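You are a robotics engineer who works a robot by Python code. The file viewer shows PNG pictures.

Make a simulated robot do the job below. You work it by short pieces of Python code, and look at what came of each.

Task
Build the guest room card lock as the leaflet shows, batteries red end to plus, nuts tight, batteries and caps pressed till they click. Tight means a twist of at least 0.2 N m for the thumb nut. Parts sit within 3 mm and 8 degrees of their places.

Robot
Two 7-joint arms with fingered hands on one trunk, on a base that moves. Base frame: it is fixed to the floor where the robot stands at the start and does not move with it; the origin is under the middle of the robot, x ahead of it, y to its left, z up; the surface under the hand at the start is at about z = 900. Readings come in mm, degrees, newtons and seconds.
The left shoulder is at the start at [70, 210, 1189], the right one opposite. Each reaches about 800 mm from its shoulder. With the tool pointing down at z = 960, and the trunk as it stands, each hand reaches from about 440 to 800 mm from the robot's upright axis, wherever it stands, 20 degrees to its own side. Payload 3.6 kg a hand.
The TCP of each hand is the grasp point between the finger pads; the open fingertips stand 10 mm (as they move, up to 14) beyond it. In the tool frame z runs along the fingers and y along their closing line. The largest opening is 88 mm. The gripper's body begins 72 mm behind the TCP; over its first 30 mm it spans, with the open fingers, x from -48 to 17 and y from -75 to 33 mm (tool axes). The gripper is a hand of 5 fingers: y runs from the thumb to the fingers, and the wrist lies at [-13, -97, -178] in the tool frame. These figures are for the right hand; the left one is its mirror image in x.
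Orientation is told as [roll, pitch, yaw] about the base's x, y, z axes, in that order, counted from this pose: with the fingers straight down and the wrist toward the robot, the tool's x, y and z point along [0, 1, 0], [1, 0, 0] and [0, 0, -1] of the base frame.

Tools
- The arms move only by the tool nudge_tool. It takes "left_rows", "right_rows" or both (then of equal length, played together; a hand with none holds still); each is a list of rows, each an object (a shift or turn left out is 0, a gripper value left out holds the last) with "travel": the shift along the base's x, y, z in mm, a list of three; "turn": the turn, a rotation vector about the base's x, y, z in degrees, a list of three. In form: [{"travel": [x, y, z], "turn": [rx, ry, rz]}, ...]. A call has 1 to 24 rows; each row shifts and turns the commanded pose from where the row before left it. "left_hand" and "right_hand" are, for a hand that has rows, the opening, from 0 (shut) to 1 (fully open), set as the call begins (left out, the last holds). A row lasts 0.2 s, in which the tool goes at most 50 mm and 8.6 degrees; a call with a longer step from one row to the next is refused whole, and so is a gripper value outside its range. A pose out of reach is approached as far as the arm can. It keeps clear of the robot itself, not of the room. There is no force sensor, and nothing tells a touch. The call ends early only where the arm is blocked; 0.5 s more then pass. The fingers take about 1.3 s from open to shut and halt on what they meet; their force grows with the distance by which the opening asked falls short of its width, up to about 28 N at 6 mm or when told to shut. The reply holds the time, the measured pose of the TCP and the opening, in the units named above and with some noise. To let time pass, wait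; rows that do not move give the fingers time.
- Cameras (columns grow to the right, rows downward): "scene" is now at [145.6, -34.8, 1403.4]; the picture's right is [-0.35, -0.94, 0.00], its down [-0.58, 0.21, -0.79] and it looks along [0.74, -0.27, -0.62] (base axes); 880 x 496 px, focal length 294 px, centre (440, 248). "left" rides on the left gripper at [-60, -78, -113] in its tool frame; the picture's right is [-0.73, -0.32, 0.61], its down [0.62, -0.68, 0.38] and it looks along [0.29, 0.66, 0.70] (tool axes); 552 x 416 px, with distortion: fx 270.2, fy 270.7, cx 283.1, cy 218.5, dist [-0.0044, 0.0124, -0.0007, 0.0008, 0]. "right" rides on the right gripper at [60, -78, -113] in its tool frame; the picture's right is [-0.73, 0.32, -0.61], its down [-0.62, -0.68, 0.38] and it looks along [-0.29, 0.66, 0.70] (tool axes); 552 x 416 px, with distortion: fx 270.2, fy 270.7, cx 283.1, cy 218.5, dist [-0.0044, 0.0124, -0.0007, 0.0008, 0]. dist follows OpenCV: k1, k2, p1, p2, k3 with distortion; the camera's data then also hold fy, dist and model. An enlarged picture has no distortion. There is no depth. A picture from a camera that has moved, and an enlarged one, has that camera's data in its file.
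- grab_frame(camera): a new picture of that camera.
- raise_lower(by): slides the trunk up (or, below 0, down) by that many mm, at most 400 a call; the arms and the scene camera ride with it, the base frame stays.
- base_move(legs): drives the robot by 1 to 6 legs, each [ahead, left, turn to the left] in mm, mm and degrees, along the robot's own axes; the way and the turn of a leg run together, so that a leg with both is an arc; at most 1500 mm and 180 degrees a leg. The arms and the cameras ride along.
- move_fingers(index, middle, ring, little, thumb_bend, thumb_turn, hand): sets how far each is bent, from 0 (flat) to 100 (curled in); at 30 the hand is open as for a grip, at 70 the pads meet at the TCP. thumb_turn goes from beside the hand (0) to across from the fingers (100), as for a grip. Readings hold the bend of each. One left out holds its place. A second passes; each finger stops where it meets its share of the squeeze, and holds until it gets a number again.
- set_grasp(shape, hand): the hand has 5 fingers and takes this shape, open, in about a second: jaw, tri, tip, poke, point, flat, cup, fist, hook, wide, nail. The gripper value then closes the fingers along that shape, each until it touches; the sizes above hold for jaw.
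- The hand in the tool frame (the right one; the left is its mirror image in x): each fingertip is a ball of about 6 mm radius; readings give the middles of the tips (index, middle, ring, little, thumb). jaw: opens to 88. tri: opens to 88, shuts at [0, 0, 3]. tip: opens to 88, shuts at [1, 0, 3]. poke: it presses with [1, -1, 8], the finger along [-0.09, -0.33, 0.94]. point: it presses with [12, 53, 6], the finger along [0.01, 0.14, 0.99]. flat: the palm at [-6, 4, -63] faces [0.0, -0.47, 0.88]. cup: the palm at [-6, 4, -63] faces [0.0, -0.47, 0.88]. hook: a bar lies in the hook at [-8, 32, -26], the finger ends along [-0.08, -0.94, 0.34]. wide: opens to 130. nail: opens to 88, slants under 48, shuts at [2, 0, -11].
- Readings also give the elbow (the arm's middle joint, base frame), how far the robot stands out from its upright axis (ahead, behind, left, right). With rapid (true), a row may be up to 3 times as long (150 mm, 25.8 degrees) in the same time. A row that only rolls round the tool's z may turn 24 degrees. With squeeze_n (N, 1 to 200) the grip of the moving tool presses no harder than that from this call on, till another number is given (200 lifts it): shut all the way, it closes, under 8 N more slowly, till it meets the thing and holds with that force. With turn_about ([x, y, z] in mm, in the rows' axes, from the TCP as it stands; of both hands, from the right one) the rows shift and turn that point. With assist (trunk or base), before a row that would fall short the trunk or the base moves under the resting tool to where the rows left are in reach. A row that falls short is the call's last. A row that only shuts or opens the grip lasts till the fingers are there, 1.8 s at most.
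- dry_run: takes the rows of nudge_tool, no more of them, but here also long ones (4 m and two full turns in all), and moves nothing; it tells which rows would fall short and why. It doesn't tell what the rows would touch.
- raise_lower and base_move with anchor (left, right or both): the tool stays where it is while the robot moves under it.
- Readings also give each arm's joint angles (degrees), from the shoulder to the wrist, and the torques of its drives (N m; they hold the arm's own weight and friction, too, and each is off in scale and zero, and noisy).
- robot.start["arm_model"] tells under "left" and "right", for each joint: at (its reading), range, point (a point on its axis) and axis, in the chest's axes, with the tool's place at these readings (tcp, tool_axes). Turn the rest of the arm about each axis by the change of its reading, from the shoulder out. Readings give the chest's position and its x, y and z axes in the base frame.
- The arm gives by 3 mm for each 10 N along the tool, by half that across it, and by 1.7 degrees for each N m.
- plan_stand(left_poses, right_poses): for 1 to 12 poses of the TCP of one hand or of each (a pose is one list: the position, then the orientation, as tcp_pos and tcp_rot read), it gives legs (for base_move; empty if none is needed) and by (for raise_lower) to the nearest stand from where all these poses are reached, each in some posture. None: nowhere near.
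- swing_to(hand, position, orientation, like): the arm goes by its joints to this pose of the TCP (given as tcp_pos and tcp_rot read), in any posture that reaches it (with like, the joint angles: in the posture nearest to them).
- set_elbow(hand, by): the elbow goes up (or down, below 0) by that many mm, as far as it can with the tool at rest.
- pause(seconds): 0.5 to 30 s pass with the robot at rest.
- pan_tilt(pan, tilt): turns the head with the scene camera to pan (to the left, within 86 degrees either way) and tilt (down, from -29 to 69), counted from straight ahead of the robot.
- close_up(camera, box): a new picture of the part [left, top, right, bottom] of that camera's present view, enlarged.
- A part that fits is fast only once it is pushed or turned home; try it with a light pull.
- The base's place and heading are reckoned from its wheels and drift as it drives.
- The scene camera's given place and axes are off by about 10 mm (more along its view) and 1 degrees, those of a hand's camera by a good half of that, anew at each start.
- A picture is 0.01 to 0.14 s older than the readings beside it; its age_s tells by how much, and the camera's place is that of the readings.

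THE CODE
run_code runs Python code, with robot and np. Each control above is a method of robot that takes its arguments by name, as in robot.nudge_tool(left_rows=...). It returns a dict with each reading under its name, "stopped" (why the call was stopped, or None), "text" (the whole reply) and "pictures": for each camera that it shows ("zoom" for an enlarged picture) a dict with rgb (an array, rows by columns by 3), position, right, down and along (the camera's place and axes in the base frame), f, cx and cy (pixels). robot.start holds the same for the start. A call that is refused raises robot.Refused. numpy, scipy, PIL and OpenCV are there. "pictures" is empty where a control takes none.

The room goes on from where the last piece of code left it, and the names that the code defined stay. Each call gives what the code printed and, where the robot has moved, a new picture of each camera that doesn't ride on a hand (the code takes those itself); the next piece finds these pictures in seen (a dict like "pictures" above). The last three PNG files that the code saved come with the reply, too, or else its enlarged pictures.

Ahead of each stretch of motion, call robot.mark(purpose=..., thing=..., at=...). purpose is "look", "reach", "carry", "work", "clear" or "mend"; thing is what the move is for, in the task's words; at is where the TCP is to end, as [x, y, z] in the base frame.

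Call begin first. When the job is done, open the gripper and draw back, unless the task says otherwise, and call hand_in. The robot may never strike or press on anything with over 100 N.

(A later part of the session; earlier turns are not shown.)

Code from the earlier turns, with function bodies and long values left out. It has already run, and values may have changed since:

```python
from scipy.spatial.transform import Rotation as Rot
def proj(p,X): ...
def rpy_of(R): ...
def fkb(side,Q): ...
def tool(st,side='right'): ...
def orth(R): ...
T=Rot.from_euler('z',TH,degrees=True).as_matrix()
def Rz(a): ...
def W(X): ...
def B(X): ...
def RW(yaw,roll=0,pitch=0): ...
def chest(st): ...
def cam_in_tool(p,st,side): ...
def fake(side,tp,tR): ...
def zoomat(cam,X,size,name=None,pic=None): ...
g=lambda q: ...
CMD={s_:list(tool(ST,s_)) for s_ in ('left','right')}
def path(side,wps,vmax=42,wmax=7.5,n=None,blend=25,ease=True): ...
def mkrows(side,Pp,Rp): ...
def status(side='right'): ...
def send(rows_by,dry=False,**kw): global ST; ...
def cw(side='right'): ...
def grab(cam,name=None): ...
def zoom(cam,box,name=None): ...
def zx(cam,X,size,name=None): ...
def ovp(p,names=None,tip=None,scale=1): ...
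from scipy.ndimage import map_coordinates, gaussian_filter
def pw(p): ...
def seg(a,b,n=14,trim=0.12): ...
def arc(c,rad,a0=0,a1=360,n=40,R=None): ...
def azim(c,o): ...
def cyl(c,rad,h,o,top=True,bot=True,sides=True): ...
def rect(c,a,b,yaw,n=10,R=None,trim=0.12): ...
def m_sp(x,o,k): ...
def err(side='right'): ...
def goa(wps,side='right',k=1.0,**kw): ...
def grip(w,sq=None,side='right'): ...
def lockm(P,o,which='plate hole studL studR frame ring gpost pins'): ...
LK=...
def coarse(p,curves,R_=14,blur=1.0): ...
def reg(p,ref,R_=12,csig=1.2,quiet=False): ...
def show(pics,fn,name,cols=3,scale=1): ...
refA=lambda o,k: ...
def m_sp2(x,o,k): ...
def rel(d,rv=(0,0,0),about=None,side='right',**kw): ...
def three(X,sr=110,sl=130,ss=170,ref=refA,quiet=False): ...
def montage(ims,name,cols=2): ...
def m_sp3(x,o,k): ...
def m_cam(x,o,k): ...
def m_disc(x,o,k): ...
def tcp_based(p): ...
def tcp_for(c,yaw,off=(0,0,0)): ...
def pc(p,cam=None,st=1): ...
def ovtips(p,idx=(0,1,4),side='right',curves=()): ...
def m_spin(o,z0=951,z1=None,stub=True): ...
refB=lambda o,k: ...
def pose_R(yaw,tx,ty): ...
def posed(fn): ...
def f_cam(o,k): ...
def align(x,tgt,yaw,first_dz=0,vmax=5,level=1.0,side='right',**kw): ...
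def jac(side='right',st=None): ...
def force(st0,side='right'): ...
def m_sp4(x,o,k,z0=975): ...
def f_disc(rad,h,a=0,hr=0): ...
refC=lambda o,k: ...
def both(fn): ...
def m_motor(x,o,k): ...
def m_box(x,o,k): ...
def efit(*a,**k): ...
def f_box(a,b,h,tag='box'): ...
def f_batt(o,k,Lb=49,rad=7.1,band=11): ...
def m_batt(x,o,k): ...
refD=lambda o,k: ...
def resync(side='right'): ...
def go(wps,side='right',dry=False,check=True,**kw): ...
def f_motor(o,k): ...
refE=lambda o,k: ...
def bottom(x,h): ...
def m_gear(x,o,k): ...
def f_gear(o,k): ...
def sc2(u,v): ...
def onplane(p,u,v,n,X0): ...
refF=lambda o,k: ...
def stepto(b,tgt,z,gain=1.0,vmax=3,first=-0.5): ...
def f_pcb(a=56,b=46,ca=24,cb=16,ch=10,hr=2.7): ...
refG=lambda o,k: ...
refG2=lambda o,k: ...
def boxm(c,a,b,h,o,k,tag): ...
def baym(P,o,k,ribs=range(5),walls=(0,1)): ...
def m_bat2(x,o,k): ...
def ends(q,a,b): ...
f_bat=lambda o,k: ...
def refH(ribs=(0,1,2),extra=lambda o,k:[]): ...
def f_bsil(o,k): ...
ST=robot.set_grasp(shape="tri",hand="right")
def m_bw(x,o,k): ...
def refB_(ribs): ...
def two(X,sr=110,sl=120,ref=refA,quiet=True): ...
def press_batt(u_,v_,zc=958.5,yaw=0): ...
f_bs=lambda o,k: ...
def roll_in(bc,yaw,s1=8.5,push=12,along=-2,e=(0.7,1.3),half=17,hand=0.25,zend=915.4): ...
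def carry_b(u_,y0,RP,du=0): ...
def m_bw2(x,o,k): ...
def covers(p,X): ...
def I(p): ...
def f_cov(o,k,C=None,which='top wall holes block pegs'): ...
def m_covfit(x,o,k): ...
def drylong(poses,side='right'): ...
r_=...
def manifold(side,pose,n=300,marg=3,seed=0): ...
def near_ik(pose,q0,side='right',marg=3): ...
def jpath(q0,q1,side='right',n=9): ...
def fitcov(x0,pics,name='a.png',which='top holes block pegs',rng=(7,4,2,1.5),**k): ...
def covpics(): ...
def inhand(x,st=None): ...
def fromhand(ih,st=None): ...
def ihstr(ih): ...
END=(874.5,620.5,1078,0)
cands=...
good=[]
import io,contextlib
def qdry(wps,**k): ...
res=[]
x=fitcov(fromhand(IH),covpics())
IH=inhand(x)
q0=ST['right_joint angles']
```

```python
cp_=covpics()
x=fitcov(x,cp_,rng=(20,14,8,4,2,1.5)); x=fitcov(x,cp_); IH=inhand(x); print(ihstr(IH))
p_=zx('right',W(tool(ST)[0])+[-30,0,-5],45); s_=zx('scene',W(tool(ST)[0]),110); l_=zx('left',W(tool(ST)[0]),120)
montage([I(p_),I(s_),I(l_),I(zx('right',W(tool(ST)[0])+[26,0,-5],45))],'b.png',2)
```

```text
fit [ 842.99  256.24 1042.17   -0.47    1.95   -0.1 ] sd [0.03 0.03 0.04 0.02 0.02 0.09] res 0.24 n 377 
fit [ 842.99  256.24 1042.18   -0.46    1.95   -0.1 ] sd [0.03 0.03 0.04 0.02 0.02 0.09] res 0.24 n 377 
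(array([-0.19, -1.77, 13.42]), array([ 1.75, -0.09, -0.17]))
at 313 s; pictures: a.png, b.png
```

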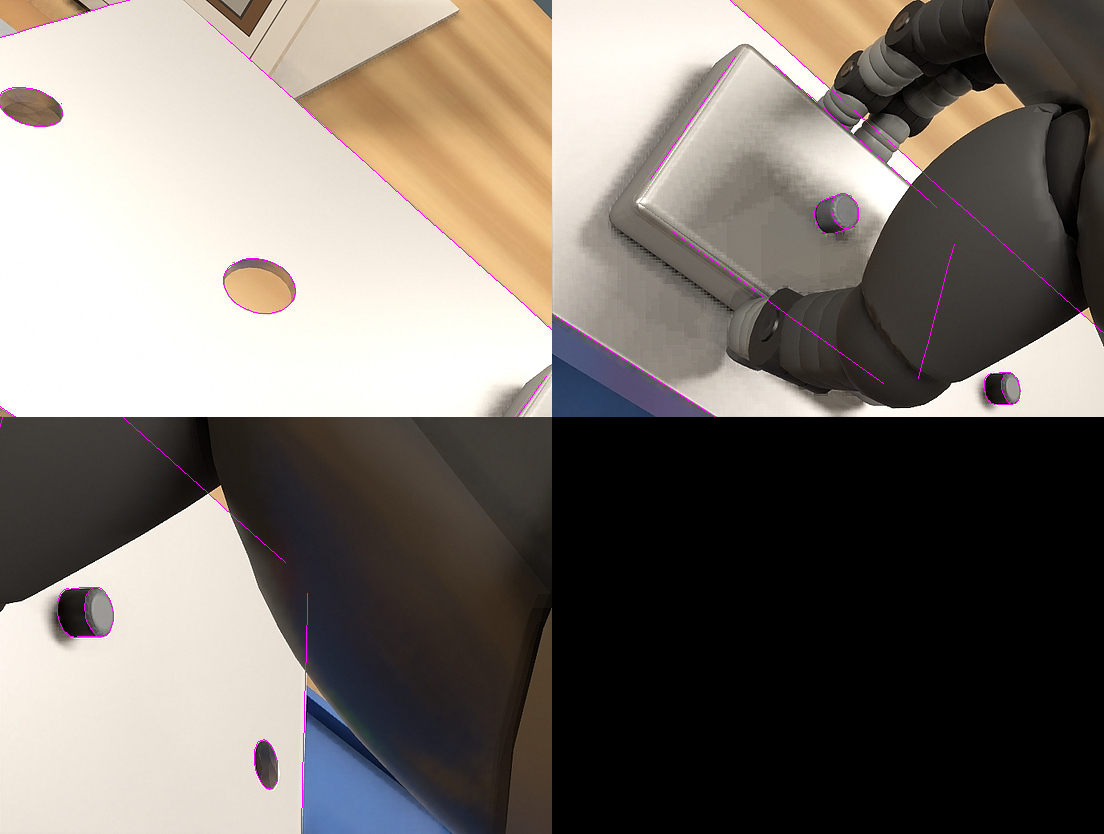

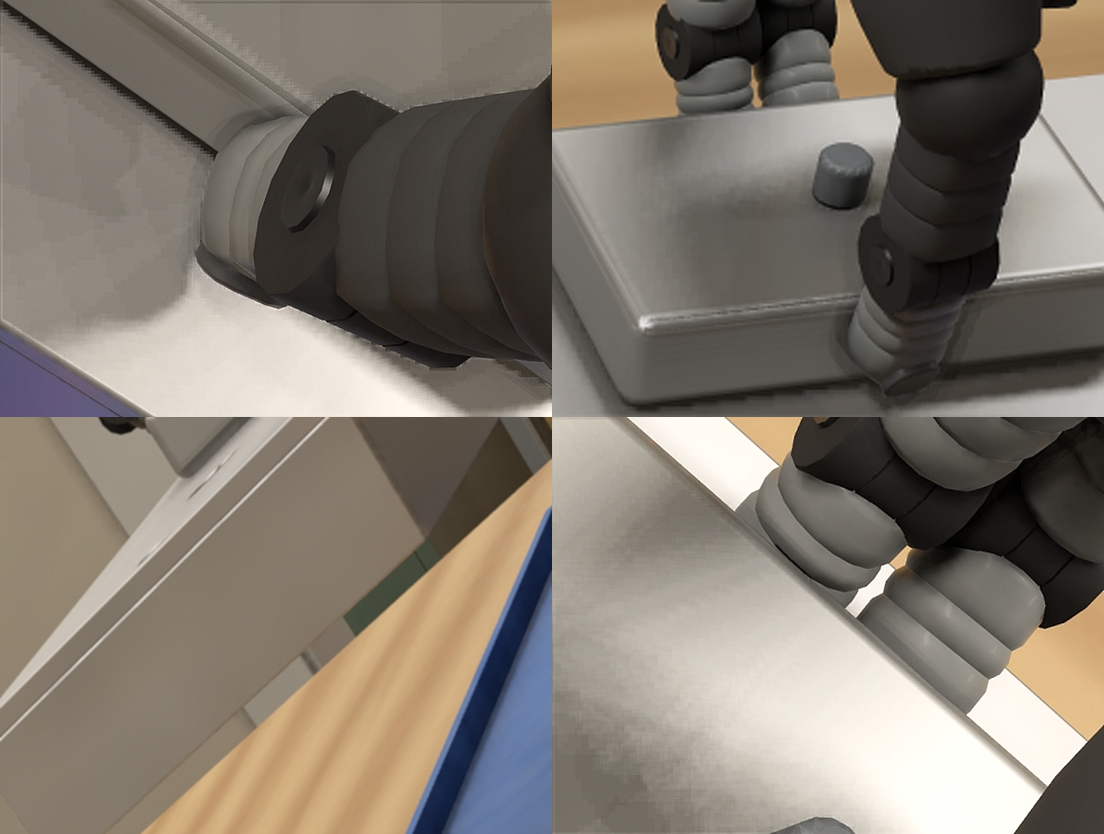

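```python
for P2 in ((850,290,1055,0),(855,305,1060,0),(860,320,1062,0)):
    Q,el=manifold('right',P2,n=400,marg=2)
    m=(Q[:,1]<90)&(Q[:,0]>60)&(Q[:,5]<0)&(Q[:,2]<0); Qm=Q[m]; Qm=Qm[np.argsort(Qm[:,0])]
    print(P2); print(Qm[::max(1,len(Qm)//6)].round(0))
    e,q1=near_ik(P2,[135,82,-128,128,66,-77,66],marg=3); print(round(e,1),q1.round(0)); jpath(q0,q1,n=7)
```

```text
(850, 290, 1055, 0)
[]
0.0 [ 87.  93. -78. 128.  63. -78.  61.]
   [ 844.  255. 1059.] [ 0. -0. -0.] elbow [ 556.   31. 1168.] wrist [ 746.  242. 1236.]
   [ 846.  287. 1053.] [2. 0. 3.] elbow [ 576.   40. 1162.] wrist [ 751.  264. 1231.]
   [ 848.  310. 1053.] [2. 0. 5.] elbow [ 592.   48. 1167.] wrist [ 754.  282. 1231.]
   [ 849.  319. 1056.] [ 1. -0.  6.] elbow [ 600.   52. 1178.] wrist [ 755.  294. 1234.]
   [ 851.  316. 1059.] [-0. -0.  5.] elbow [ 600.   51. 1190.] wrist [ 755.  296. 1236.]
   [ 851.  304. 1059.] [-1. -0.  3.] elbow [ 593.   47. 1198.] wrist [ 754.  289. 1237.]
   [ 850.  290. 1055.] [ 0. -0.  0.] elbow [ 583.   42. 1196.] wrist [ 753.  277. 1233.]
(855, 305, 1060, 0)
[]
4.3 [ 152.   88. -144.  127.   64.  -78.   63.]
   [ 844.  255. 1059.] [ 0. -0. -0.] elbow [ 556.   31. 1168.] wrist [ 746.  242. 1236.]
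   [ 846.  297. 1049.] [4. 1. 3.] elbow [ 580.   43. 1155.] wrist [ 754.  268. 1227.]
   [ 848.  329. 1050.] [4. 1. 7.] elbow [ 603.   55. 1160.] wrist [ 758.  294. 1228.]
   [ 851.  342. 1055.] [2. 0. 8.] elbow [ 615.   61. 1177.] wrist [ 759.  309. 1233.]
   [ 855.  336. 1061.] [ 0. -0.  7.] elbow [ 615.   61. 1194.] wrist [ 760.  312. 1238.]
   [ 858.  320. 1062.] [-1. -0.  4.] elbow [ 608.   56. 1203.] wrist [ 760.  303. 1240.]
   [ 858.  307. 1059.] [0. 0. 0.] elbow [ 599.   51. 1203.] wrist [ 761.  292. 1236.]
(860, 320, 1062, 0)
[[ 130.   86. -122.  126.   64.  -79.   66.]
 [ 130.   86. -122.  126.   64.  -79.   66.]
 [ 130.   86. -122.  126.   64.  -79.   66.]
 [ 130.   86. -122.  126.   64.  -79.   66.]
 [ 130.   86. -122.  126.   64.  -79.   66.]
 [ 151.   84. -145.  126.   65.  -76.   67.]
 [ 152.   84. -145.  126.   65.  -76.   67.]]
0.0 [ 140.   85. -132.  126.   64.  -78.   67.]
   [ 844.  255. 1059.] [ 0. -0. -0.] elbow [ 556.   31. 1168.] wrist [ 746.  242. 1236.]
   [ 845.  295. 1047.] [4. 1. 3.] elbow [ 578.   42. 1153.] wrist [ 754.  265. 1226.]
   [ 847.  330. 1045.] [6. 2. 6.] elbow [ 601.   55. 1154.] wrist [ 759.  291. 1224.]
   [ 849.  351. 1049.] [5. 1. 7.] elbow [ 618.   64. 1167.] wrist [ 761.  312. 1228.]
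   [ 852.  354. 1055.] [2. 1. 7.] elbow [ 625.   68. 1187.] wrist [ 761.  322. 1233.]
   [ 857.  341. 1060.] [1. 0. 4.] elbow [ 621.   65. 1205.] wrist [ 762.  320. 1238.]
   [ 860.  320. 1062.] [-0.  0. -0.] elbow [ 610.   59. 1216.] wrist [ 763.  307. 1240.]
at 313 s; pictures: none, as the robot has not moved
```

```python
P2=(860,320,1064,0)
Rb=RW(0); rp=rpy_of(Rb)
r_=robot.swing_to(hand='right',position=B(P2[:3]).tolist(),orientation=list(map(float,rp)),like=[141,85,-133,126,64,-78,67]); ST=r_
CMD['right']=[B(P2[:3]),Rb]; status(); print(r_['text'][:300])
x=fitcov(fromhand(IH),covpics(),rng=(16,8,4,2,1.5)); IH=inhand(x); print(ihstr(IH))
print(qdry([(870,430,1078,0),END],vmax=30)); print(drylong([(870,430,1078,0),END,(874.5,620.5,1040,0),(874.5,620.5,988,0)]))
```

```text
Traceback (most recent call last):
  File "code163", line 3, in <module>
    r_=robot.swing_to(hand='right',position=B(P2[:3]).tolist(),orientation=list(map(float,rp)),like=[141,85,-133,126,64,-78,67]); ST=r_
Refused: it found no way there; nothing moved
at 313 s; pictures: scene
```

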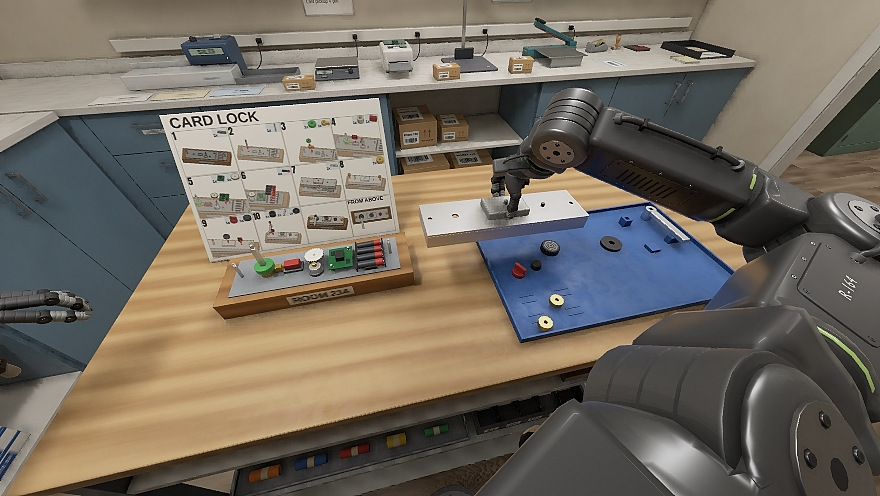

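```python
res=[]
for (u1,v1,z1) in ((865,310,1045),(885,320,1045),(870,300,1035),(890,330,1038)):
    for (yw,pt) in ((0,0),(15,0),(0,-8),(0,8),(15,-8)):
        c_=[(u1,v1,z1,RW(yw,0,pt)),(874,400,1055,RW(yw/2,0,pt/2)),(874,500,1078,0)]
        ok,t_=qdry(c_+[END],vmax=20,wmax=4); res.append((ok,c_,t_))
        print(ok,(u1,v1,z1,yw,pt),t_[:100].strip() if not ok else '')
```

```text
False (865, 310, 1045, 0, 0) 21 rows: right hand would fall short: row 19, 20, 21 (row 19: joint 1, 2, 6 at its end (1 is at the
False (865, 310, 1045, 15, 0) 21 rows: right hand would fall short: row 19, 20, 21 (row 19: joint 1, 2, 6 at its end (1 is at the
False (865, 310, 1045, 0, -8) 21 rows: right hand would fall short: row 19, 20, 21 (row 19: joint 1, 2, 6 at its end (1 is at the
False (865, 310, 1045, 0, 8) 21 rows: right hand would fall short: row 19, 20, 21 (row 19: joint 1, 2, 6 at its end (1 is at the
False (865, 310, 1045, 15, -8) 22 rows: right hand would fall short: row 20, 21, 22 (row 20: joint 1, 2, 6 at its end (1 is at the
False (885, 320, 1045, 0, 0) 21 rows: right hand would fall short: row 19, 20, 21 (row 19: joint 1, 2, 6 at its end (1 is at the
False (885, 320, 1045, 15, 0) 21 rows: right hand would fall short: row 19, 20, 21 (row 19: joint 1, 2, 6 at its end (1 is at the
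False (885, 320, 1045, 0, -8) 21 rows: right hand would fall short: row 19, 20, 21 (row 19: joint 1, 2, 6 at its end (1 is at the
False (885, 320, 1045, 0, 8) 21 rows: right hand would fall short: row 19, 20, 21 (row 19: joint 1, 2, 6 at its end (1 is at the
False (885, 320, 1045, 15, -8) 21 rows: right hand would fall short: row 19, 20, 21 (row 19: joint 1, 2, 6 at its end (1 is at the
False (870, 300, 1035, 0, 0) 21 rows: right hand would fall short: row 19, 20, 21 (row 19: joint 1, 2, 6 at its end (1 is at the
False (870, 300, 1035, 15, 0) 22 rows: right hand would fall short: row 20, 21, 22 (row 20: joint 1, 2, 6 at its end (1 is at the
False (870, 300, 1035, 0, -8) 21 rows: right hand would fall short: row 19, 20, 21 (row 19: joint 1, 2, 6 at its end (1 is at the
False (870, 300, 1035, 0, 8) 21 rows: right hand would fall short: row 19, 20, 21 (row 19: joint 1, 2, 6 at its end (1 is at the
False (870, 300, 1035, 15, -8) 23 rows: right hand would fall short: row 21, 22, 23 (row 21: joint 1, 2, 6 at its end (1 is at the
False (890, 330, 1038, 0, 0) 21 rows: right hand would fall short: row 19, 20, 21 (row 19: joint 1, 2, 6 at its end (1 is at the
False (890, 330, 1038, 15, 0) 21 rows: right hand would fall short: row 19, 20, 21 (row 19: joint 1, 2, 6 at its end (1 is at the
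False (890, 330, 1038, 0, -8) 21 rows: right hand would fall short: row 19, 20, 21 (row 19: joint 1, 2, 6 at its end (1 is at the
False (890, 330, 1038, 0, 8) 21 rows: right hand would fall short: row 19, 20, 21 (row 19: joint 1, 2, 6 at its end (1 is at the
False (890, 330, 1038, 15, -8) 21 rows: right hand would fall short: row 19, 20, 21 (row 19: joint 1, 2, 6 at its end (1 is at the
at 313 s; pictures: scene
```

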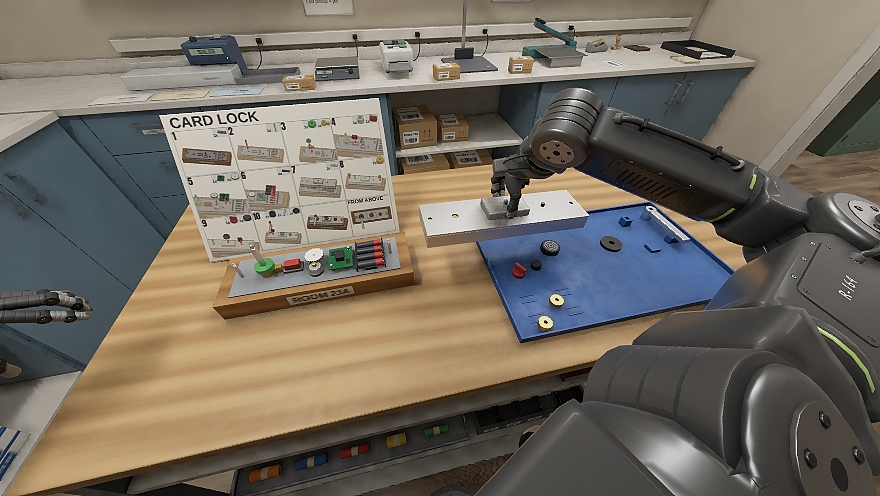

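```python
for h in (60,100,150):
    c_=[(846,258,1055-h,0),(870,400,1078-h,0),(874.5,620.5,1078-h,0)]
    print(h,qdry(c_,vmax=25))
for P2,like in (((880,320,1045,0),[105,82,-100,124,62,-72,65]),((890,330,1048,0),[110,80,-105,120,62,-70,65]),((880,290,1040,0),[90,88,-85,120,62,-70,60]),((870,320,1055,RW(0,0,-8)),[105,82,-100,124,62,-70,65]),((870,320,1055,15),[105,82,-100,124,62,-70,55])):
    e,q1=near_ik(P2,like,marg=8); print(P2[:3],round(e,1),q1.round(0)); jpath(q0,q1,n=6)
```

```text
60 (False, '19 rows: right hand would fall short: row 17, 18, 19 (row 17: joint 1, 2 at its end (1 is at the shoulder); short by 20.0 mm and 0.0 degrees; another posture of the arm reaches the last pose; with assist the robot looks for a place from which the rows are in reach)\n')
100 (False, '21 rows: right hand would fall short: row 18, 19, 20, 21 (row 18: joint 1, 2 at its end (1 is at the shoulder); short by 11.0 mm and 0.0 degrees; another posture of the arm reaches the last pose; with assist the robot looks for a place from which the rows are in reach)\n')
150 (False, '23 rows: right hand would fall short: row 19, 20, 21, 22, 23 (row 19: joint 1, 2 at its end (1 is at the shoulder); short by 14.0 mm and 0.0 degrees; another posture of the arm reaches the last pose; with assist the robot looks for a place from which the rows are in reach)\n')
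(880, 320, 1045) 0.0 [ 136.   83. -133.  122.   63.  -73.   67.]
   [ 844.  255. 1059.] [ 0. -0. -0.] elbow [ 556.   31. 1168.] wrist [ 746.  242. 1236.]
   [ 849.  301. 1040.] [6. 2. 3.] elbow [ 581.   44. 1149.] wrist [ 759.  267. 1219.]
   [ 853.  342. 1034.] [7. 2. 6.] elbow [ 610.   60. 1152.] wrist [ 768.  298. 1213.]
   [ 860.  362. 1036.] [5. 2. 8.] elbow [ 628.   71. 1172.] wrist [ 774.  321. 1215.]
   [ 870.  352. 1041.] [2. 1. 5.] elbow [ 631.   72. 1200.] wrist [ 778.  325. 1220.]
   [ 880.  320. 1045.] [-0.  0. -0.] elbow [ 619.   65. 1222.] wrist [ 783.  307. 1223.]
(890, 330, 1048) 0.0 [ 128.   80. -125.  120.   63.  -73.   67.]
   [ 844.  255. 1059.] [ 0. -0. -0.] elbow [ 556.   31. 1168.] wrist [ 746.  242. 1236.]
   [ 850.  297. 1038.] [6. 2. 2.] elbow [ 579.   44. 1147.] wrist [ 760.  263. 1217.]
   [ 856.  340. 1031.] [8. 3. 5.] elbow [ 608.   60. 1146.] wrist [ 772.  295. 1210.]
   [ 863.  367. 1032.] [7. 3. 7.] elbow [ 632.   74. 1164.] wrist [ 780.  322. 1212.]
   [ 875.  364. 1039.] [3. 2. 5.] elbow [ 640.   79. 1195.] wrist [ 786.  332. 1218.]
   [ 890.  330. 1048.] [ 0. -0. -0.] elbow [ 631.   74. 1226.] wrist [ 793.  317. 1226.]
(880, 290, 1040) 3.4 [ 95.  90. -90. 122.  61. -73.  60.]
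   [ 844.  255. 1059.] [ 0. -0. -0.] elbow [ 556.   31. 1168.] wrist [ 746.  242. 1236.]
   [ 851.  290. 1047.] [3. 1. 3.] elbow [ 579.   42. 1159.] wrist [ 758.  264. 1225.]
   [ 859.  314. 1044.] [3. 1. 5.] elbow [ 598.   51. 1165.] wrist [ 766.  283. 1222.]
   [ 867.  319. 1045.] [2. 0. 6.] elbow [ 606.   55. 1178.] wrist [ 773.  292. 1222.]
   [ 875.  308. 1044.] [ 0. -0.  4.] elbow [ 605.   54. 1190.] wrist [ 778.  287. 1221.]
   [ 880.  289. 1039.] [ 1. -0.  0.] elbow [ 596.   49. 1194.] wrist [ 783.  274. 1216.]
(870, 320, 1055) 5.1 [ 143.   88. -139.  129.   53.  -73.   70.]
   [ 844.  255. 1059.] [ 0. -0. -0.] elbow [ 556.   31. 1168.] wrist [ 746.  242. 1236.]
   [ 850.  304. 1047.] [ 4. -1.  3.] elbow [ 584.   45. 1154.] wrist [ 753.  274. 1223.]
   [ 855.  340. 1048.] [ 4. -2.  7.] elbow [ 608.   58. 1163.] wrist [ 755.  304. 1220.]
   [ 862.  349. 1053.] [ 2. -5.  7.] elbow [ 618.   63. 1182.] wrist [ 754.  319. 1222.]
   [ 869.  338. 1056.] [-0. -7.  4.] elbow [ 613.   60. 1199.] wrist [ 753.  316. 1221.]
   [ 873.  321. 1053.] [ 1. -8.  1.] elbow [ 603.   53. 1204.] wrist [ 752.  305. 1216.]
(870, 320, 1055) 0.0 [107.  89. -99. 122.  69. -70.  46.]
   [ 844.  255. 1059.] [ 0. -0. -0.] elbow [ 556.   31. 1168.] wrist [ 746.  242. 1236.]
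   [ 849.  296. 1049.] [3. 1. 6.] elbow [ 580.   42. 1157.] wrist [ 757.  264. 1227.]
   [ 854.  327. 1049.] [ 3.  1. 11.] elbow [ 600.   53. 1163.] wrist [ 765.  286. 1227.]
   [ 859.  338. 1053.] [ 2.  0. 15.] elbow [ 610.   58. 1177.] wrist [ 771.  297. 1231.]
   [ 865.  333. 1056.] [ 0.  0. 16.] elbow [ 610.   57. 1191.] wrist [ 776.  295. 1234.]
   [ 870.  320. 1055.] [-0.  0. 15.] elbow [ 602.   53. 1198.] wrist [ 780.  283. 1233.]
at 313 s; pictures: scene
```

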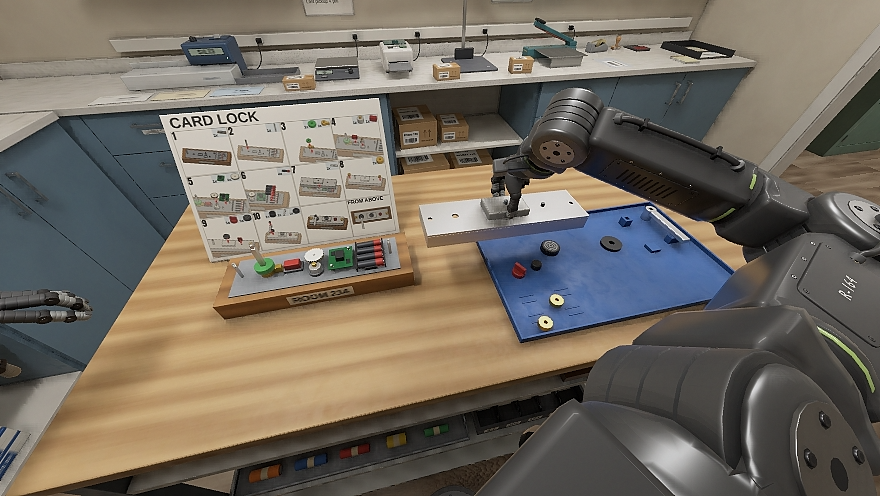

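```python
def swing(P2,like,side='right'):
    global ST
    Rb=P2[3] if isinstance(P2[3],np.ndarray) else RW(P2[3])
    try: r_=robot.swing_to(hand=side,position=B(P2[:3]).tolist(),orientation=list(map(float,rpy_of(Rb))),like=[float(a) for a in like])
    except robot.Refused as e: print('refused',e); return False
    ST=r_; CMD[side]=[B(P2[:3]),Rb]; status(side); return True
P2=(874,332,1056,14); e,q1=near_ik(P2,[107,85,-100,122,69,-70,46],marg=6); print(e,q1.round(0)); jpath(q0,q1,n=6)
ok=swing(P2,q1)
```

```text
2.302415971806497e-13 [ 107.   86. -100.  122.   68.  -70.   50.]
   [ 844.  255. 1059.] [ 0. -0. -0.] elbow [ 556.   31. 1168.] wrist [ 746.  242. 1236.]
   [ 849.  295. 1047.] [4. 1. 5.] elbow [ 579.   42. 1155.] wrist [ 758.  263. 1226.]
   [ 854.  329. 1046.] [ 5.  1. 10.] elbow [ 601.   54. 1157.] wrist [ 767.  286. 1224.]
   [ 860.  346. 1049.] [ 3.  1. 14.] elbow [ 615.   61. 1171.] wrist [ 773.  301. 1227.]
   [ 867.  345. 1053.] [ 1.  0. 15.] elbow [ 619.   63. 1188.] wrist [ 778.  305. 1231.]
   [ 874.  332. 1056.] [-0.  0. 14.] elbow [ 614.   60. 1202.] wrist [ 783.  296. 1234.]
refused it found no way there; nothing moved
at 313 s; pictures: scene
```

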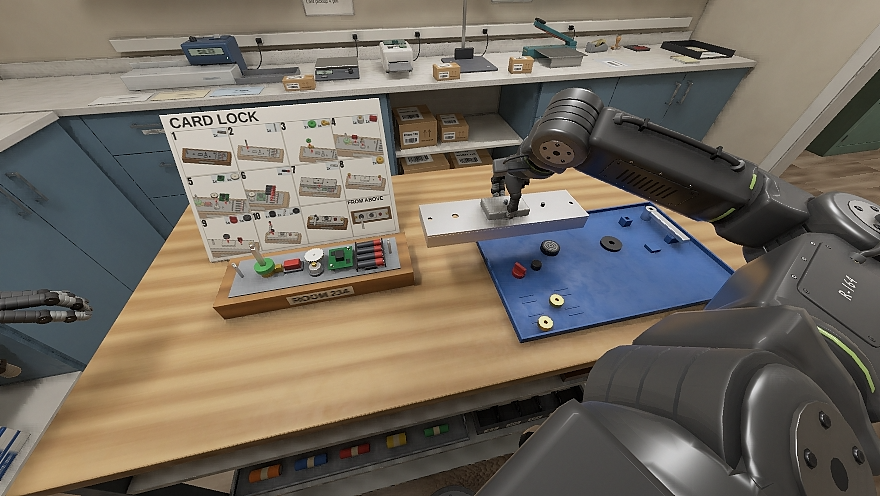

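```python
def rows_of(poses,side='right'):
    rows=[]; p0,R0_=CMD[side]
    for w_ in poses:
        p1=B(w_[:3]); R1=w_[3] if isinstance(w_[3],np.ndarray) else RW(w_[3])
        rows.append({'travel':(p1-p0).tolist(),'turn':np.degrees(Rot.from_matrix(R1@R0_.T).as_rotvec()).tolist()}); p0,R0_=p1,R1
    return rows
for yw in (0,8,16,24):
  for z_ in (1035,1055):
    for v_ in (275,295,315):
        ps=[(850+(i+1)*5,255+(v_-255)*(i+1)/3,1055+(z_-1055)*(i+1)/3,yw*(i+1)/3) for i in range(3)]
        ps+=[(865,v_+2*i,z_,yw) for i in range(1,9)]
        a=np.array(ps[-1]); b=np.array([874,500,1078,0.]); ps+=[tuple(a+(b-a)*t) for t in np.linspace(0,1,8)[1:]]
        ps+=[(874.5,540,1078,0),(874.5,580,1078,0),END]
        t_=robot.dry_run(right_rows=rows_of(ps))['text']; print(yw,z_,v_,t_[:80].split('\n')[0])
```

```text
0 1035 275 right hand would fall short: row 21 (row 21: joint 1, 2, 6 at its end (1 is at t
0 1035 295 right hand would fall short: row 21 (row 21: joint 1, 2, 6 at its end (1 is at t
0 1035 315 right hand would fall short: row 21 (row 21: joint 1, 2, 6 at its end (1 is at t
0 1055 275 right hand would fall short: row 21 (row 21: joint 1, 2, 6 at its end (1 is at t
0 1055 295 right hand would fall short: row 21 (row 21: joint 1, 2, 6 at its end (1 is at t
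0 1055 315 right hand would fall short: row 21 (row 21: joint 1, 2, 6 at its end (1 is at t
8 1035 275 right hand would fall short: row 21 (row 21: joint 1, 2, 6 at its end (1 is at t
8 1035 295 right hand would fall short: row 21 (row 21: joint 1, 2, 6 at its end (1 is at t
8 1035 315 right hand would fall short: row 21 (row 21: joint 1, 2, 6 at its end (1 is at t
8 1055 275 right hand would fall short: row 21 (row 21: joint 1, 2, 6 at its end (1 is at t
8 1055 295 right hand would fall short: row 21 (row 21: joint 1, 2, 6 at its end (1 is at t
8 1055 315 right hand would fall short: row 21 (row 21: joint 1, 2, 6 at its end (1 is at t
16 1035 275 right hand would fall short: row 21 (row 21: joint 1, 2, 6 at its end (1 is at t
16 1035 295 right hand would fall short: row 21 (row 21: joint 1, 2, 6 at its end (1 is at t
16 1035 315 right hand would fall short: row 21 (row 21: joint 1, 2, 6 at its end (1 is at t
16 1055 275 right hand would fall short: row 21 (row 21: joint 1, 2, 6 at its end (1 is at t
16 1055 295 right hand would fall short: row 21 (row 21: joint 1, 2, 6 at its end (1 is at t
16 1055 315 right hand would fall short: row 21 (row 21: joint 1, 2, 6 at its end (1 is at t
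24 1035 275 right hand would fall short: row 21 (row 21: joint 1, 2, 6 at its end (1 is at t
24 1035 295 right hand would fall short: row 21 (row 21: joint 1, 2, 6 at its end (1 is at t
24 1035 315 right hand would fall short: row 21 (row 21: joint 1, 2, 6 at its end (1 is at t
24 1055 275 right hand would fall short: row 21 (row 21: joint 1, 2, 6 at its end (1 is at t
24 1055 295 right hand would fall short: row 21 (row 21: joint 1, 2, 6 at its end (1 is at t
24 1055 315 right hand would fall short: row 21 (row 21: joint 1, 2, 6 at its end (1 is at t
at 313 s; pictures: scene
```

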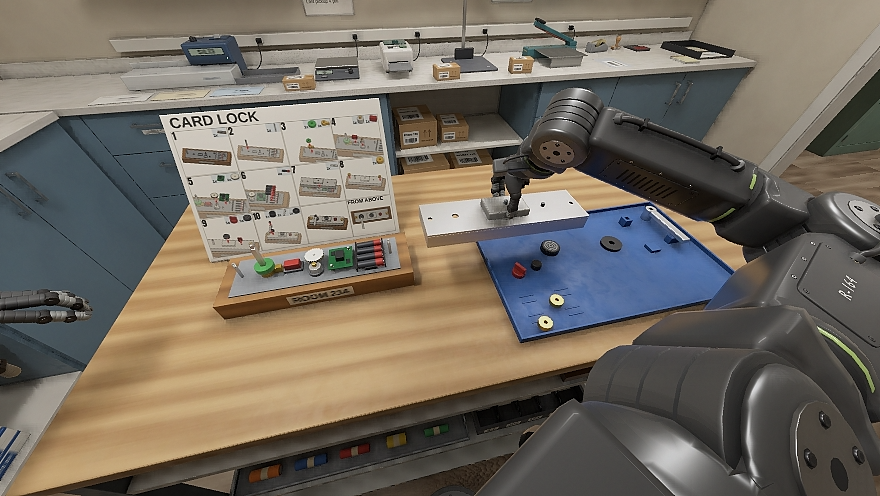

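```python
q0=ST['right_joint angles']
for P2 in ((862,280,1045,18),(862,295,1045,18),(866,305,1045,18),(866,315,1045,18),(870,280,1040,10),(870,295,1040,10)):
    q=np.array(q0,float); a=np.array([845,255,1055,0.]); 
    for t in np.linspace(0,1,6)[1:]: e,q=near_ik(tuple(a+(np.array(P2)-a)*t),q,marg=0.3)
    cp,cR=chest(ST); print(P2,q.round(0),'elbow',W(fkb('right',q[None])[3][0,3]@cR.T+cp).round(0))
    Q,el=manifold('right',P2,n=200,marg=1); m=(Q[:,5]<0)&(Q[:,1]<90)&(el[:,2]<1189)
    if m.any(): i=np.where(m)[0][el[m,2].argmin()]; print('    lowest',Q[i].round(0),el[i].round(0))
print(ST['right_elbow'] if 'right_elbow' in ST else [k for k in ST], W(ST['right_elbow']))
```

```text
(862, 280, 1045, 18) [-57.  83.  66. 122.  71. -68.  35.] elbow [ 568.   35. 1176.]
    lowest [-11.  74.  28. 122.  66. -80.  30.] [ 577.   50. 1116.]
(862, 295, 1045, 18) [-57.  86.  65. 123.  70. -68.  38.] elbow [ 578.   40. 1182.]
    lowest [ -5.  75.  20. 123.  65. -80.  33.] [ 586.   53. 1120.]
(866, 305, 1045, 18) [-58.  88.  65. 122.  70. -67.  40.] elbow [ 587.   44. 1188.]
    lowest [  3.  76.  13. 122.  64. -80.  34.] [ 595.   57. 1123.]
(866, 315, 1045, 18) [-58.  89.  64. 123.  69. -67.  42.] elbow [ 594.   48. 1193.]
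    lowest [  8.  76.   6. 123.  64. -80.  36.] [ 602.   60. 1126.]
(870, 280, 1040, 10) [-58.  85.  65. 122.  66. -70.  46.] elbow [ 578.   39. 1182.]
    lowest [ -8.  77.  22. 122.  62. -80.  40.] [ 584.   50. 1129.]
(870, 295, 1040, 10) [-58.  88.  64. 123.  65. -70.  49.] elbow [ 588.   44. 1188.]
    lowest [ -0.  78.  13. 123.  61. -80.  43.] [ 593.   53. 1135.]
[538.2, -132.4, 1166.0] [ 553.34   31.74 1166.  ]
at 313 s; pictures: none, as the robot has not moved
```

```python
go([(866,305,1045,18)],vmax=18,wmax=4.5)
print(W(ST['right_elbow']))
r_=robot.set_elbow(hand='right',by=-65); ST=r_; status(); print(W(ST['right_elbow']),r_['text'][:200])
x=fitcov(fromhand(IH),covpics(),rng=(16,8,4,2,1.5)); IH=inhand(x); print(ihstr(IH))
for c_ in ([(872,380,1052,16),(874,480,1076,6)],[(874,500,1078,0)],[(872,400,1050,18),(874,520,1078,8)]): print(qdry(c_+[END],vmax=24))
```

```text
right t 314.6 W [ 865.03  305.41 1045.8 ] rpy [ 0.2  0.4 17.4] err [-0.96  0.41  0.8 ] [ 0.07  0.44 -0.6 ] w 34.4 q [-55.3, 87.7, 63.6, 122.4, 70.5, -68.6, 40.2] stopped None
[ 585.1    44.13 1182.  ]
right t 316.5 W [ 867.31  306.85 1046.3 ] rpy [ 0.2  0.3 17.4] err [1.31 1.85 1.3 ] [ 0.1   0.35 -0.6 ] w 34.1 q [4.4, 75.7, 12.4, 122.4, 65.0, -81.5, 34.9] stopped None
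[ 594.99   58.58 1116.8 ] clock: 316.5
left_tcp_pos: [985.3, 684.9, 1018.1]
left_tcp_rot: [0.0, -20.1, -74.9]
left_gripper_width: 87.6
left_shape: jaw
left_bend: [30.0, 30.0, 30.0, 30.0, 30.0, 97.0]
left_fingertips: [[-4.8, 48
fit [ 866.1   304.81 1032.83   19.77    1.79    1.13] sd [0.05 0.04 0.06 0.02 0.03 0.1 ] res 0.25 n 333 
(array([-1.63, -1.69, 13.47]), array([1.85, 0.21, 2.35]))
(True, '15 rows: every row is in reach\n')
(True, '15 rows: every row is in reach\n')
(True, '15 rows: every row is in reach\n')
at 316 s; pictures: scene, a.png
```

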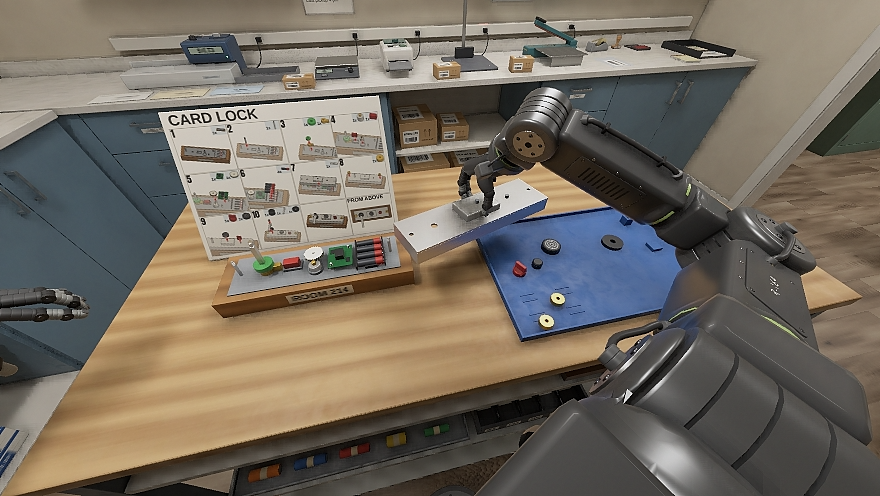

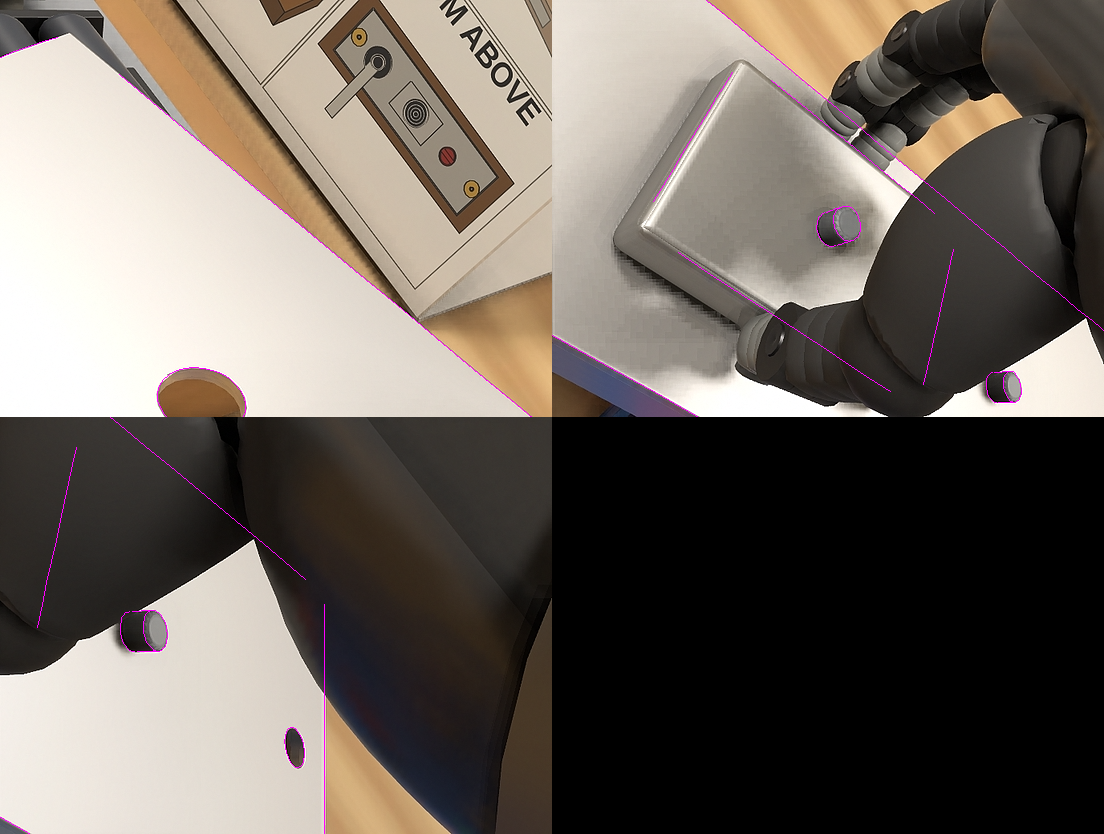

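```python
refL=lambda o,k:lockm(LK,o,'plate studL studR')
pl=reg(zx('left',[873.6,715,985],170),refL); ps=reg(zx('scene',[873.6,690,985],260),refL)
xs=efit([pl,ps],lambda x,o,k:m_sp4(x,o,k,978),[872.8,716.1,1016.5,1,0,0],[2,2,1,2,2,2],rng=(5,3,2,1.5),name='a.png',cols=1)
show([pl,ps],lambda o,k:refL(o,k)+m_sp4(xs,o,k,978),'b.png',cols=2)
print(LK)
```

```text
left reg shift [ 2.72 -2.47 -1.15] vs cam reading [ 2.72 -2.47 -1.15]
scene reg shift [ 2.06  0.54 -2.75] vs cam reading [ 2.06  0.54 -2.75]
fit [ 872.55  715.43 1016.46    0.44   -0.05   -0.83] sd [0.07 0.05 0.07 0.48 0.13 0.18] res 0.23 n 225 
{'uc': 873.6, 'vc': 620, 'yaw': 0, 'zp': 948.1, 'pa': 91.3, 'pb': 313, 'hv': 95, 'hr': 6.05, 'sv': 142, 'sz': 985.4, 'sr': 2.95, 'fv': 47, 'fa': 22.4, 'fb': 34.5, 'fz': 954.05, 'fw': 2.6, 'ru': -18, 'rv': 4, 'rro': 14.3, 'rri': 11.4, 'rz': 954.1, 'gu': 5, 'gv': 4, 'gr': 4.9, 'gz': 964.4, 'gpr': 1.9, 'gpz': 972.5, 'p1u': -21, 'p1v': -27, 'p2u': 21, 'p2v': -59, 'pr': 4.4, 'pz': 956.1, 'ppr': 1.95, 'ppz': 962.6}
at 316 s; pictures: a.png, b.png
```

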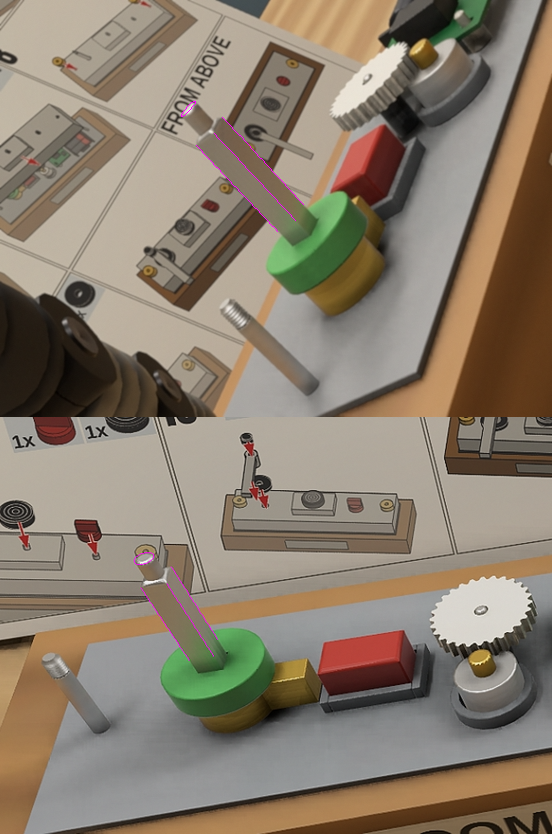

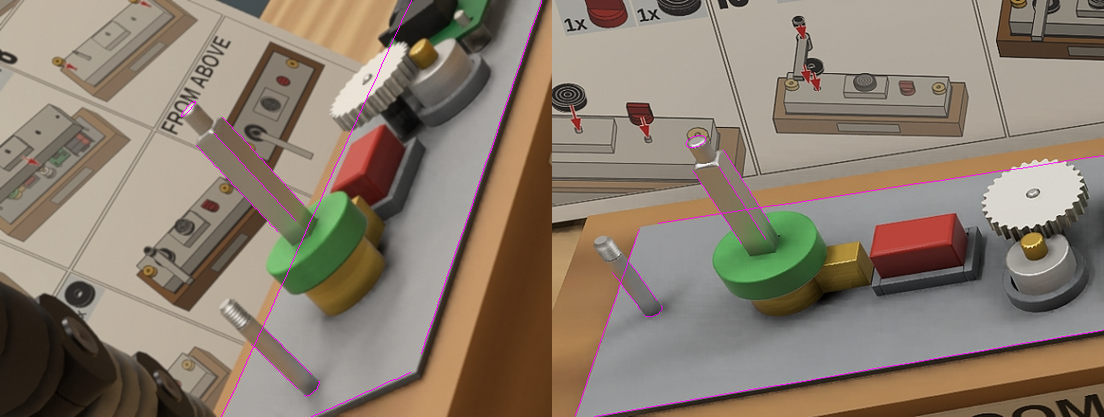

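```python
def handfor(x,ih):
    """hand pose (u,v,z,R_base) that puts the held part at pose x"""
    Rw=pose_R(*x[3:6])@ih[1].T; p_=np.array(x[:3],float)-Rw@ih[0]; return tuple(p_)+(T@Rw,)
def covpics():
    p_,R_=tool(ST); c=W(p_); Rw=T.T@R_
    return [tcp_based(zx('right',c+Rw@o_,s_)) for o_,s_ in (([118,0,11],110),([0,0,-3],130),([-136,0,11],110))]
h1=handfor([872.9,620.3,1064,0.8,0,0],IH); h2=handfor([872.9,620.3,1038,0.8,0,0],IH); print(h1[:3],rpy_of(T.T@h1[3]))
go([(872,390,1060,13),(874,500,1079,3),h1],vmax=26,wmax=3,quiet=True)
x=fitcov(fromhand(IH),covpics(),rng=(16,8,4,2,1.5)); IH=inhand(x); print(ihstr(IH)); status()
montage([I(grab('left')),I(grab('right'))],'b.png',2)
```

```text
(np.float64(874.5917805315152), np.float64(622.3216434296626), np.float64(1077.4179888637836)) [-1.85 -0.25 -1.55]
fit [ 876.7   620.95 1063.41    0.16    0.67   -2.76] sd [0.07 0.06 0.09 0.04 0.03 0.14] res 0.4 n 200 
(array([-0.64,  0.04, 15.01]), array([ 2.51, -2.88,  1.93]))
right t 320.7 W [ 876.73  622.06 1078.4 ] rpy [-1.8  0.1 -1.8] err [ 2.13 -0.26  0.98] [ 0.06  0.35 -0.25] w 34.5 q [124.7, 20.6, -124.9, 93.8, 83.5, -71.2, 96.0] stopped None
at 321 s; pictures: scene, a.png, b.png
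```

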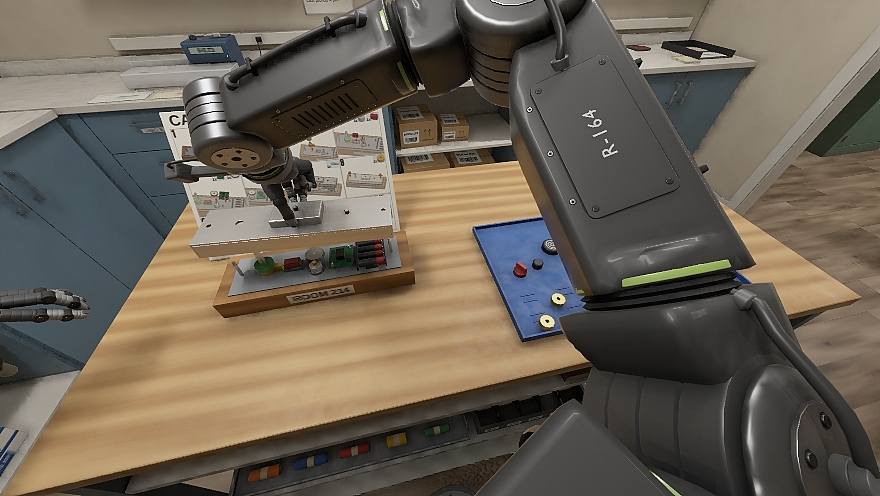

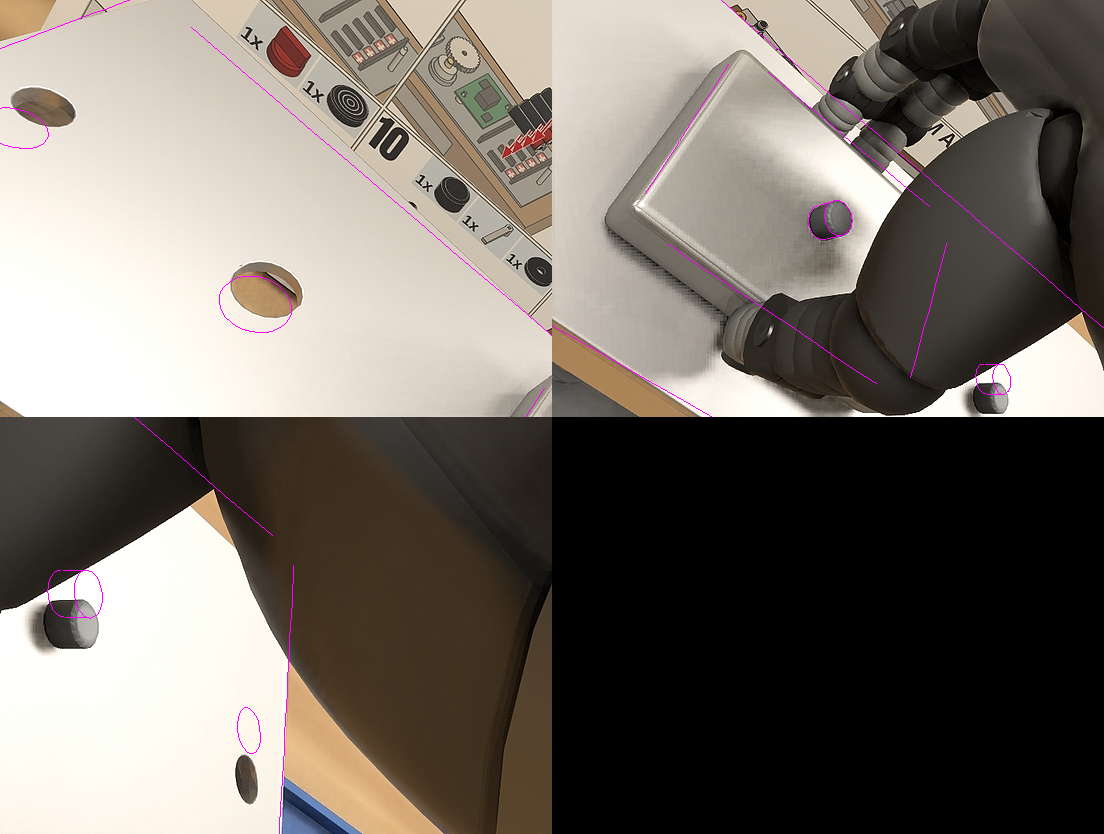

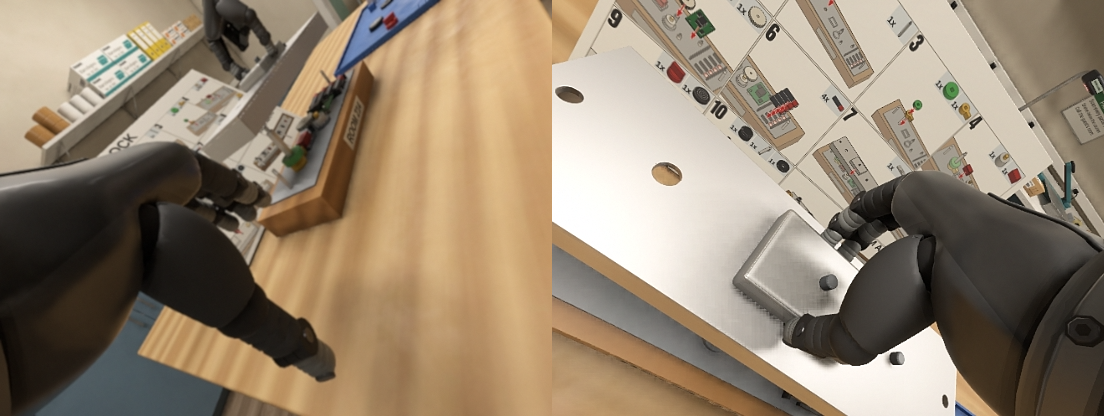

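```python
def score(pics,model,x):
    s=0;n=0
    for k,p in enumerate(pics):
        q=pw(p); im=gaussian_filter(np.asarray(p['rgb']).astype(float).mean(2),1.5); gy,gx=np.gradient(im); gm=np.minimum(np.hypot(gx,gy),8)
        U=np.concatenate([np.atleast_2d(proj(q,c)) for c in model(x,q['position'],k)]); ok=(U[:,0]>0)&(U[:,0]<im.shape[1]-1)&(U[:,1]>0)&(U[:,1]<im.shape[0]-1)
        s+=map_coordinates(gm,[U[ok,1],U[ok,0]],order=1).sum(); n+=ok.sum()
    return s/max(n,1)
mcov=posed(lambda o,k:f_cov(o,k,which='top holes block pegs'))
def fitcov2(x0,pics,name='a.png',yaws=(-3,-1.5,0,1.5,3)):
    best=None
    for dy in yaws:
        x_=efit(pics,mcov,np.array(x0)+[0,0,0,dy,0,0],[3,3,1,2,1,.5],rng=(10,5,2),quiet=True); s=score(pics,mcov,x_)
        if best is None or s>best[0]: best=(s,x_)
    return efit(pics,mcov,best[1],[3,3,3,2,2,2],rng=(4,2,1.5),name=name)
IH=(np.array([-0.8,-1.7,13.5]),(T.T@RW(0)).T@pose_R(0.5,1.85,0))
x=fitcov2(fromhand(IH),covpics()); IH=inhand(x); print(ihstr(IH),ST['right_fingertips'])
x2=fitcov2(fromhand(IH),covpics(),yaws=(0,)); 
```

```text
fit [ 875.01  621.63 1064.48   -2.82    0.96    0.13] sd [0.03 0.03 0.03 0.02 0.02 0.09] res 0.24 n 388 
(array([-0.05, -1.68, 13.93]), array([ 2.76,  0.08, -1.03])) [[6.7, 25.9, 4.0], [-8.4, 25.8, 4.1], [-21.5, -2.9, -54.5], [-31.1, -5.0, -59.1], [1.5, -28.4, 1.8]]
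fit [ 875.01  621.62 1064.48   -2.82    0.97    0.14] sd [0.03 0.03 0.03 0.02 0.02 0.09] res 0.25 n 388
at 321 s; pictures: a.png
```

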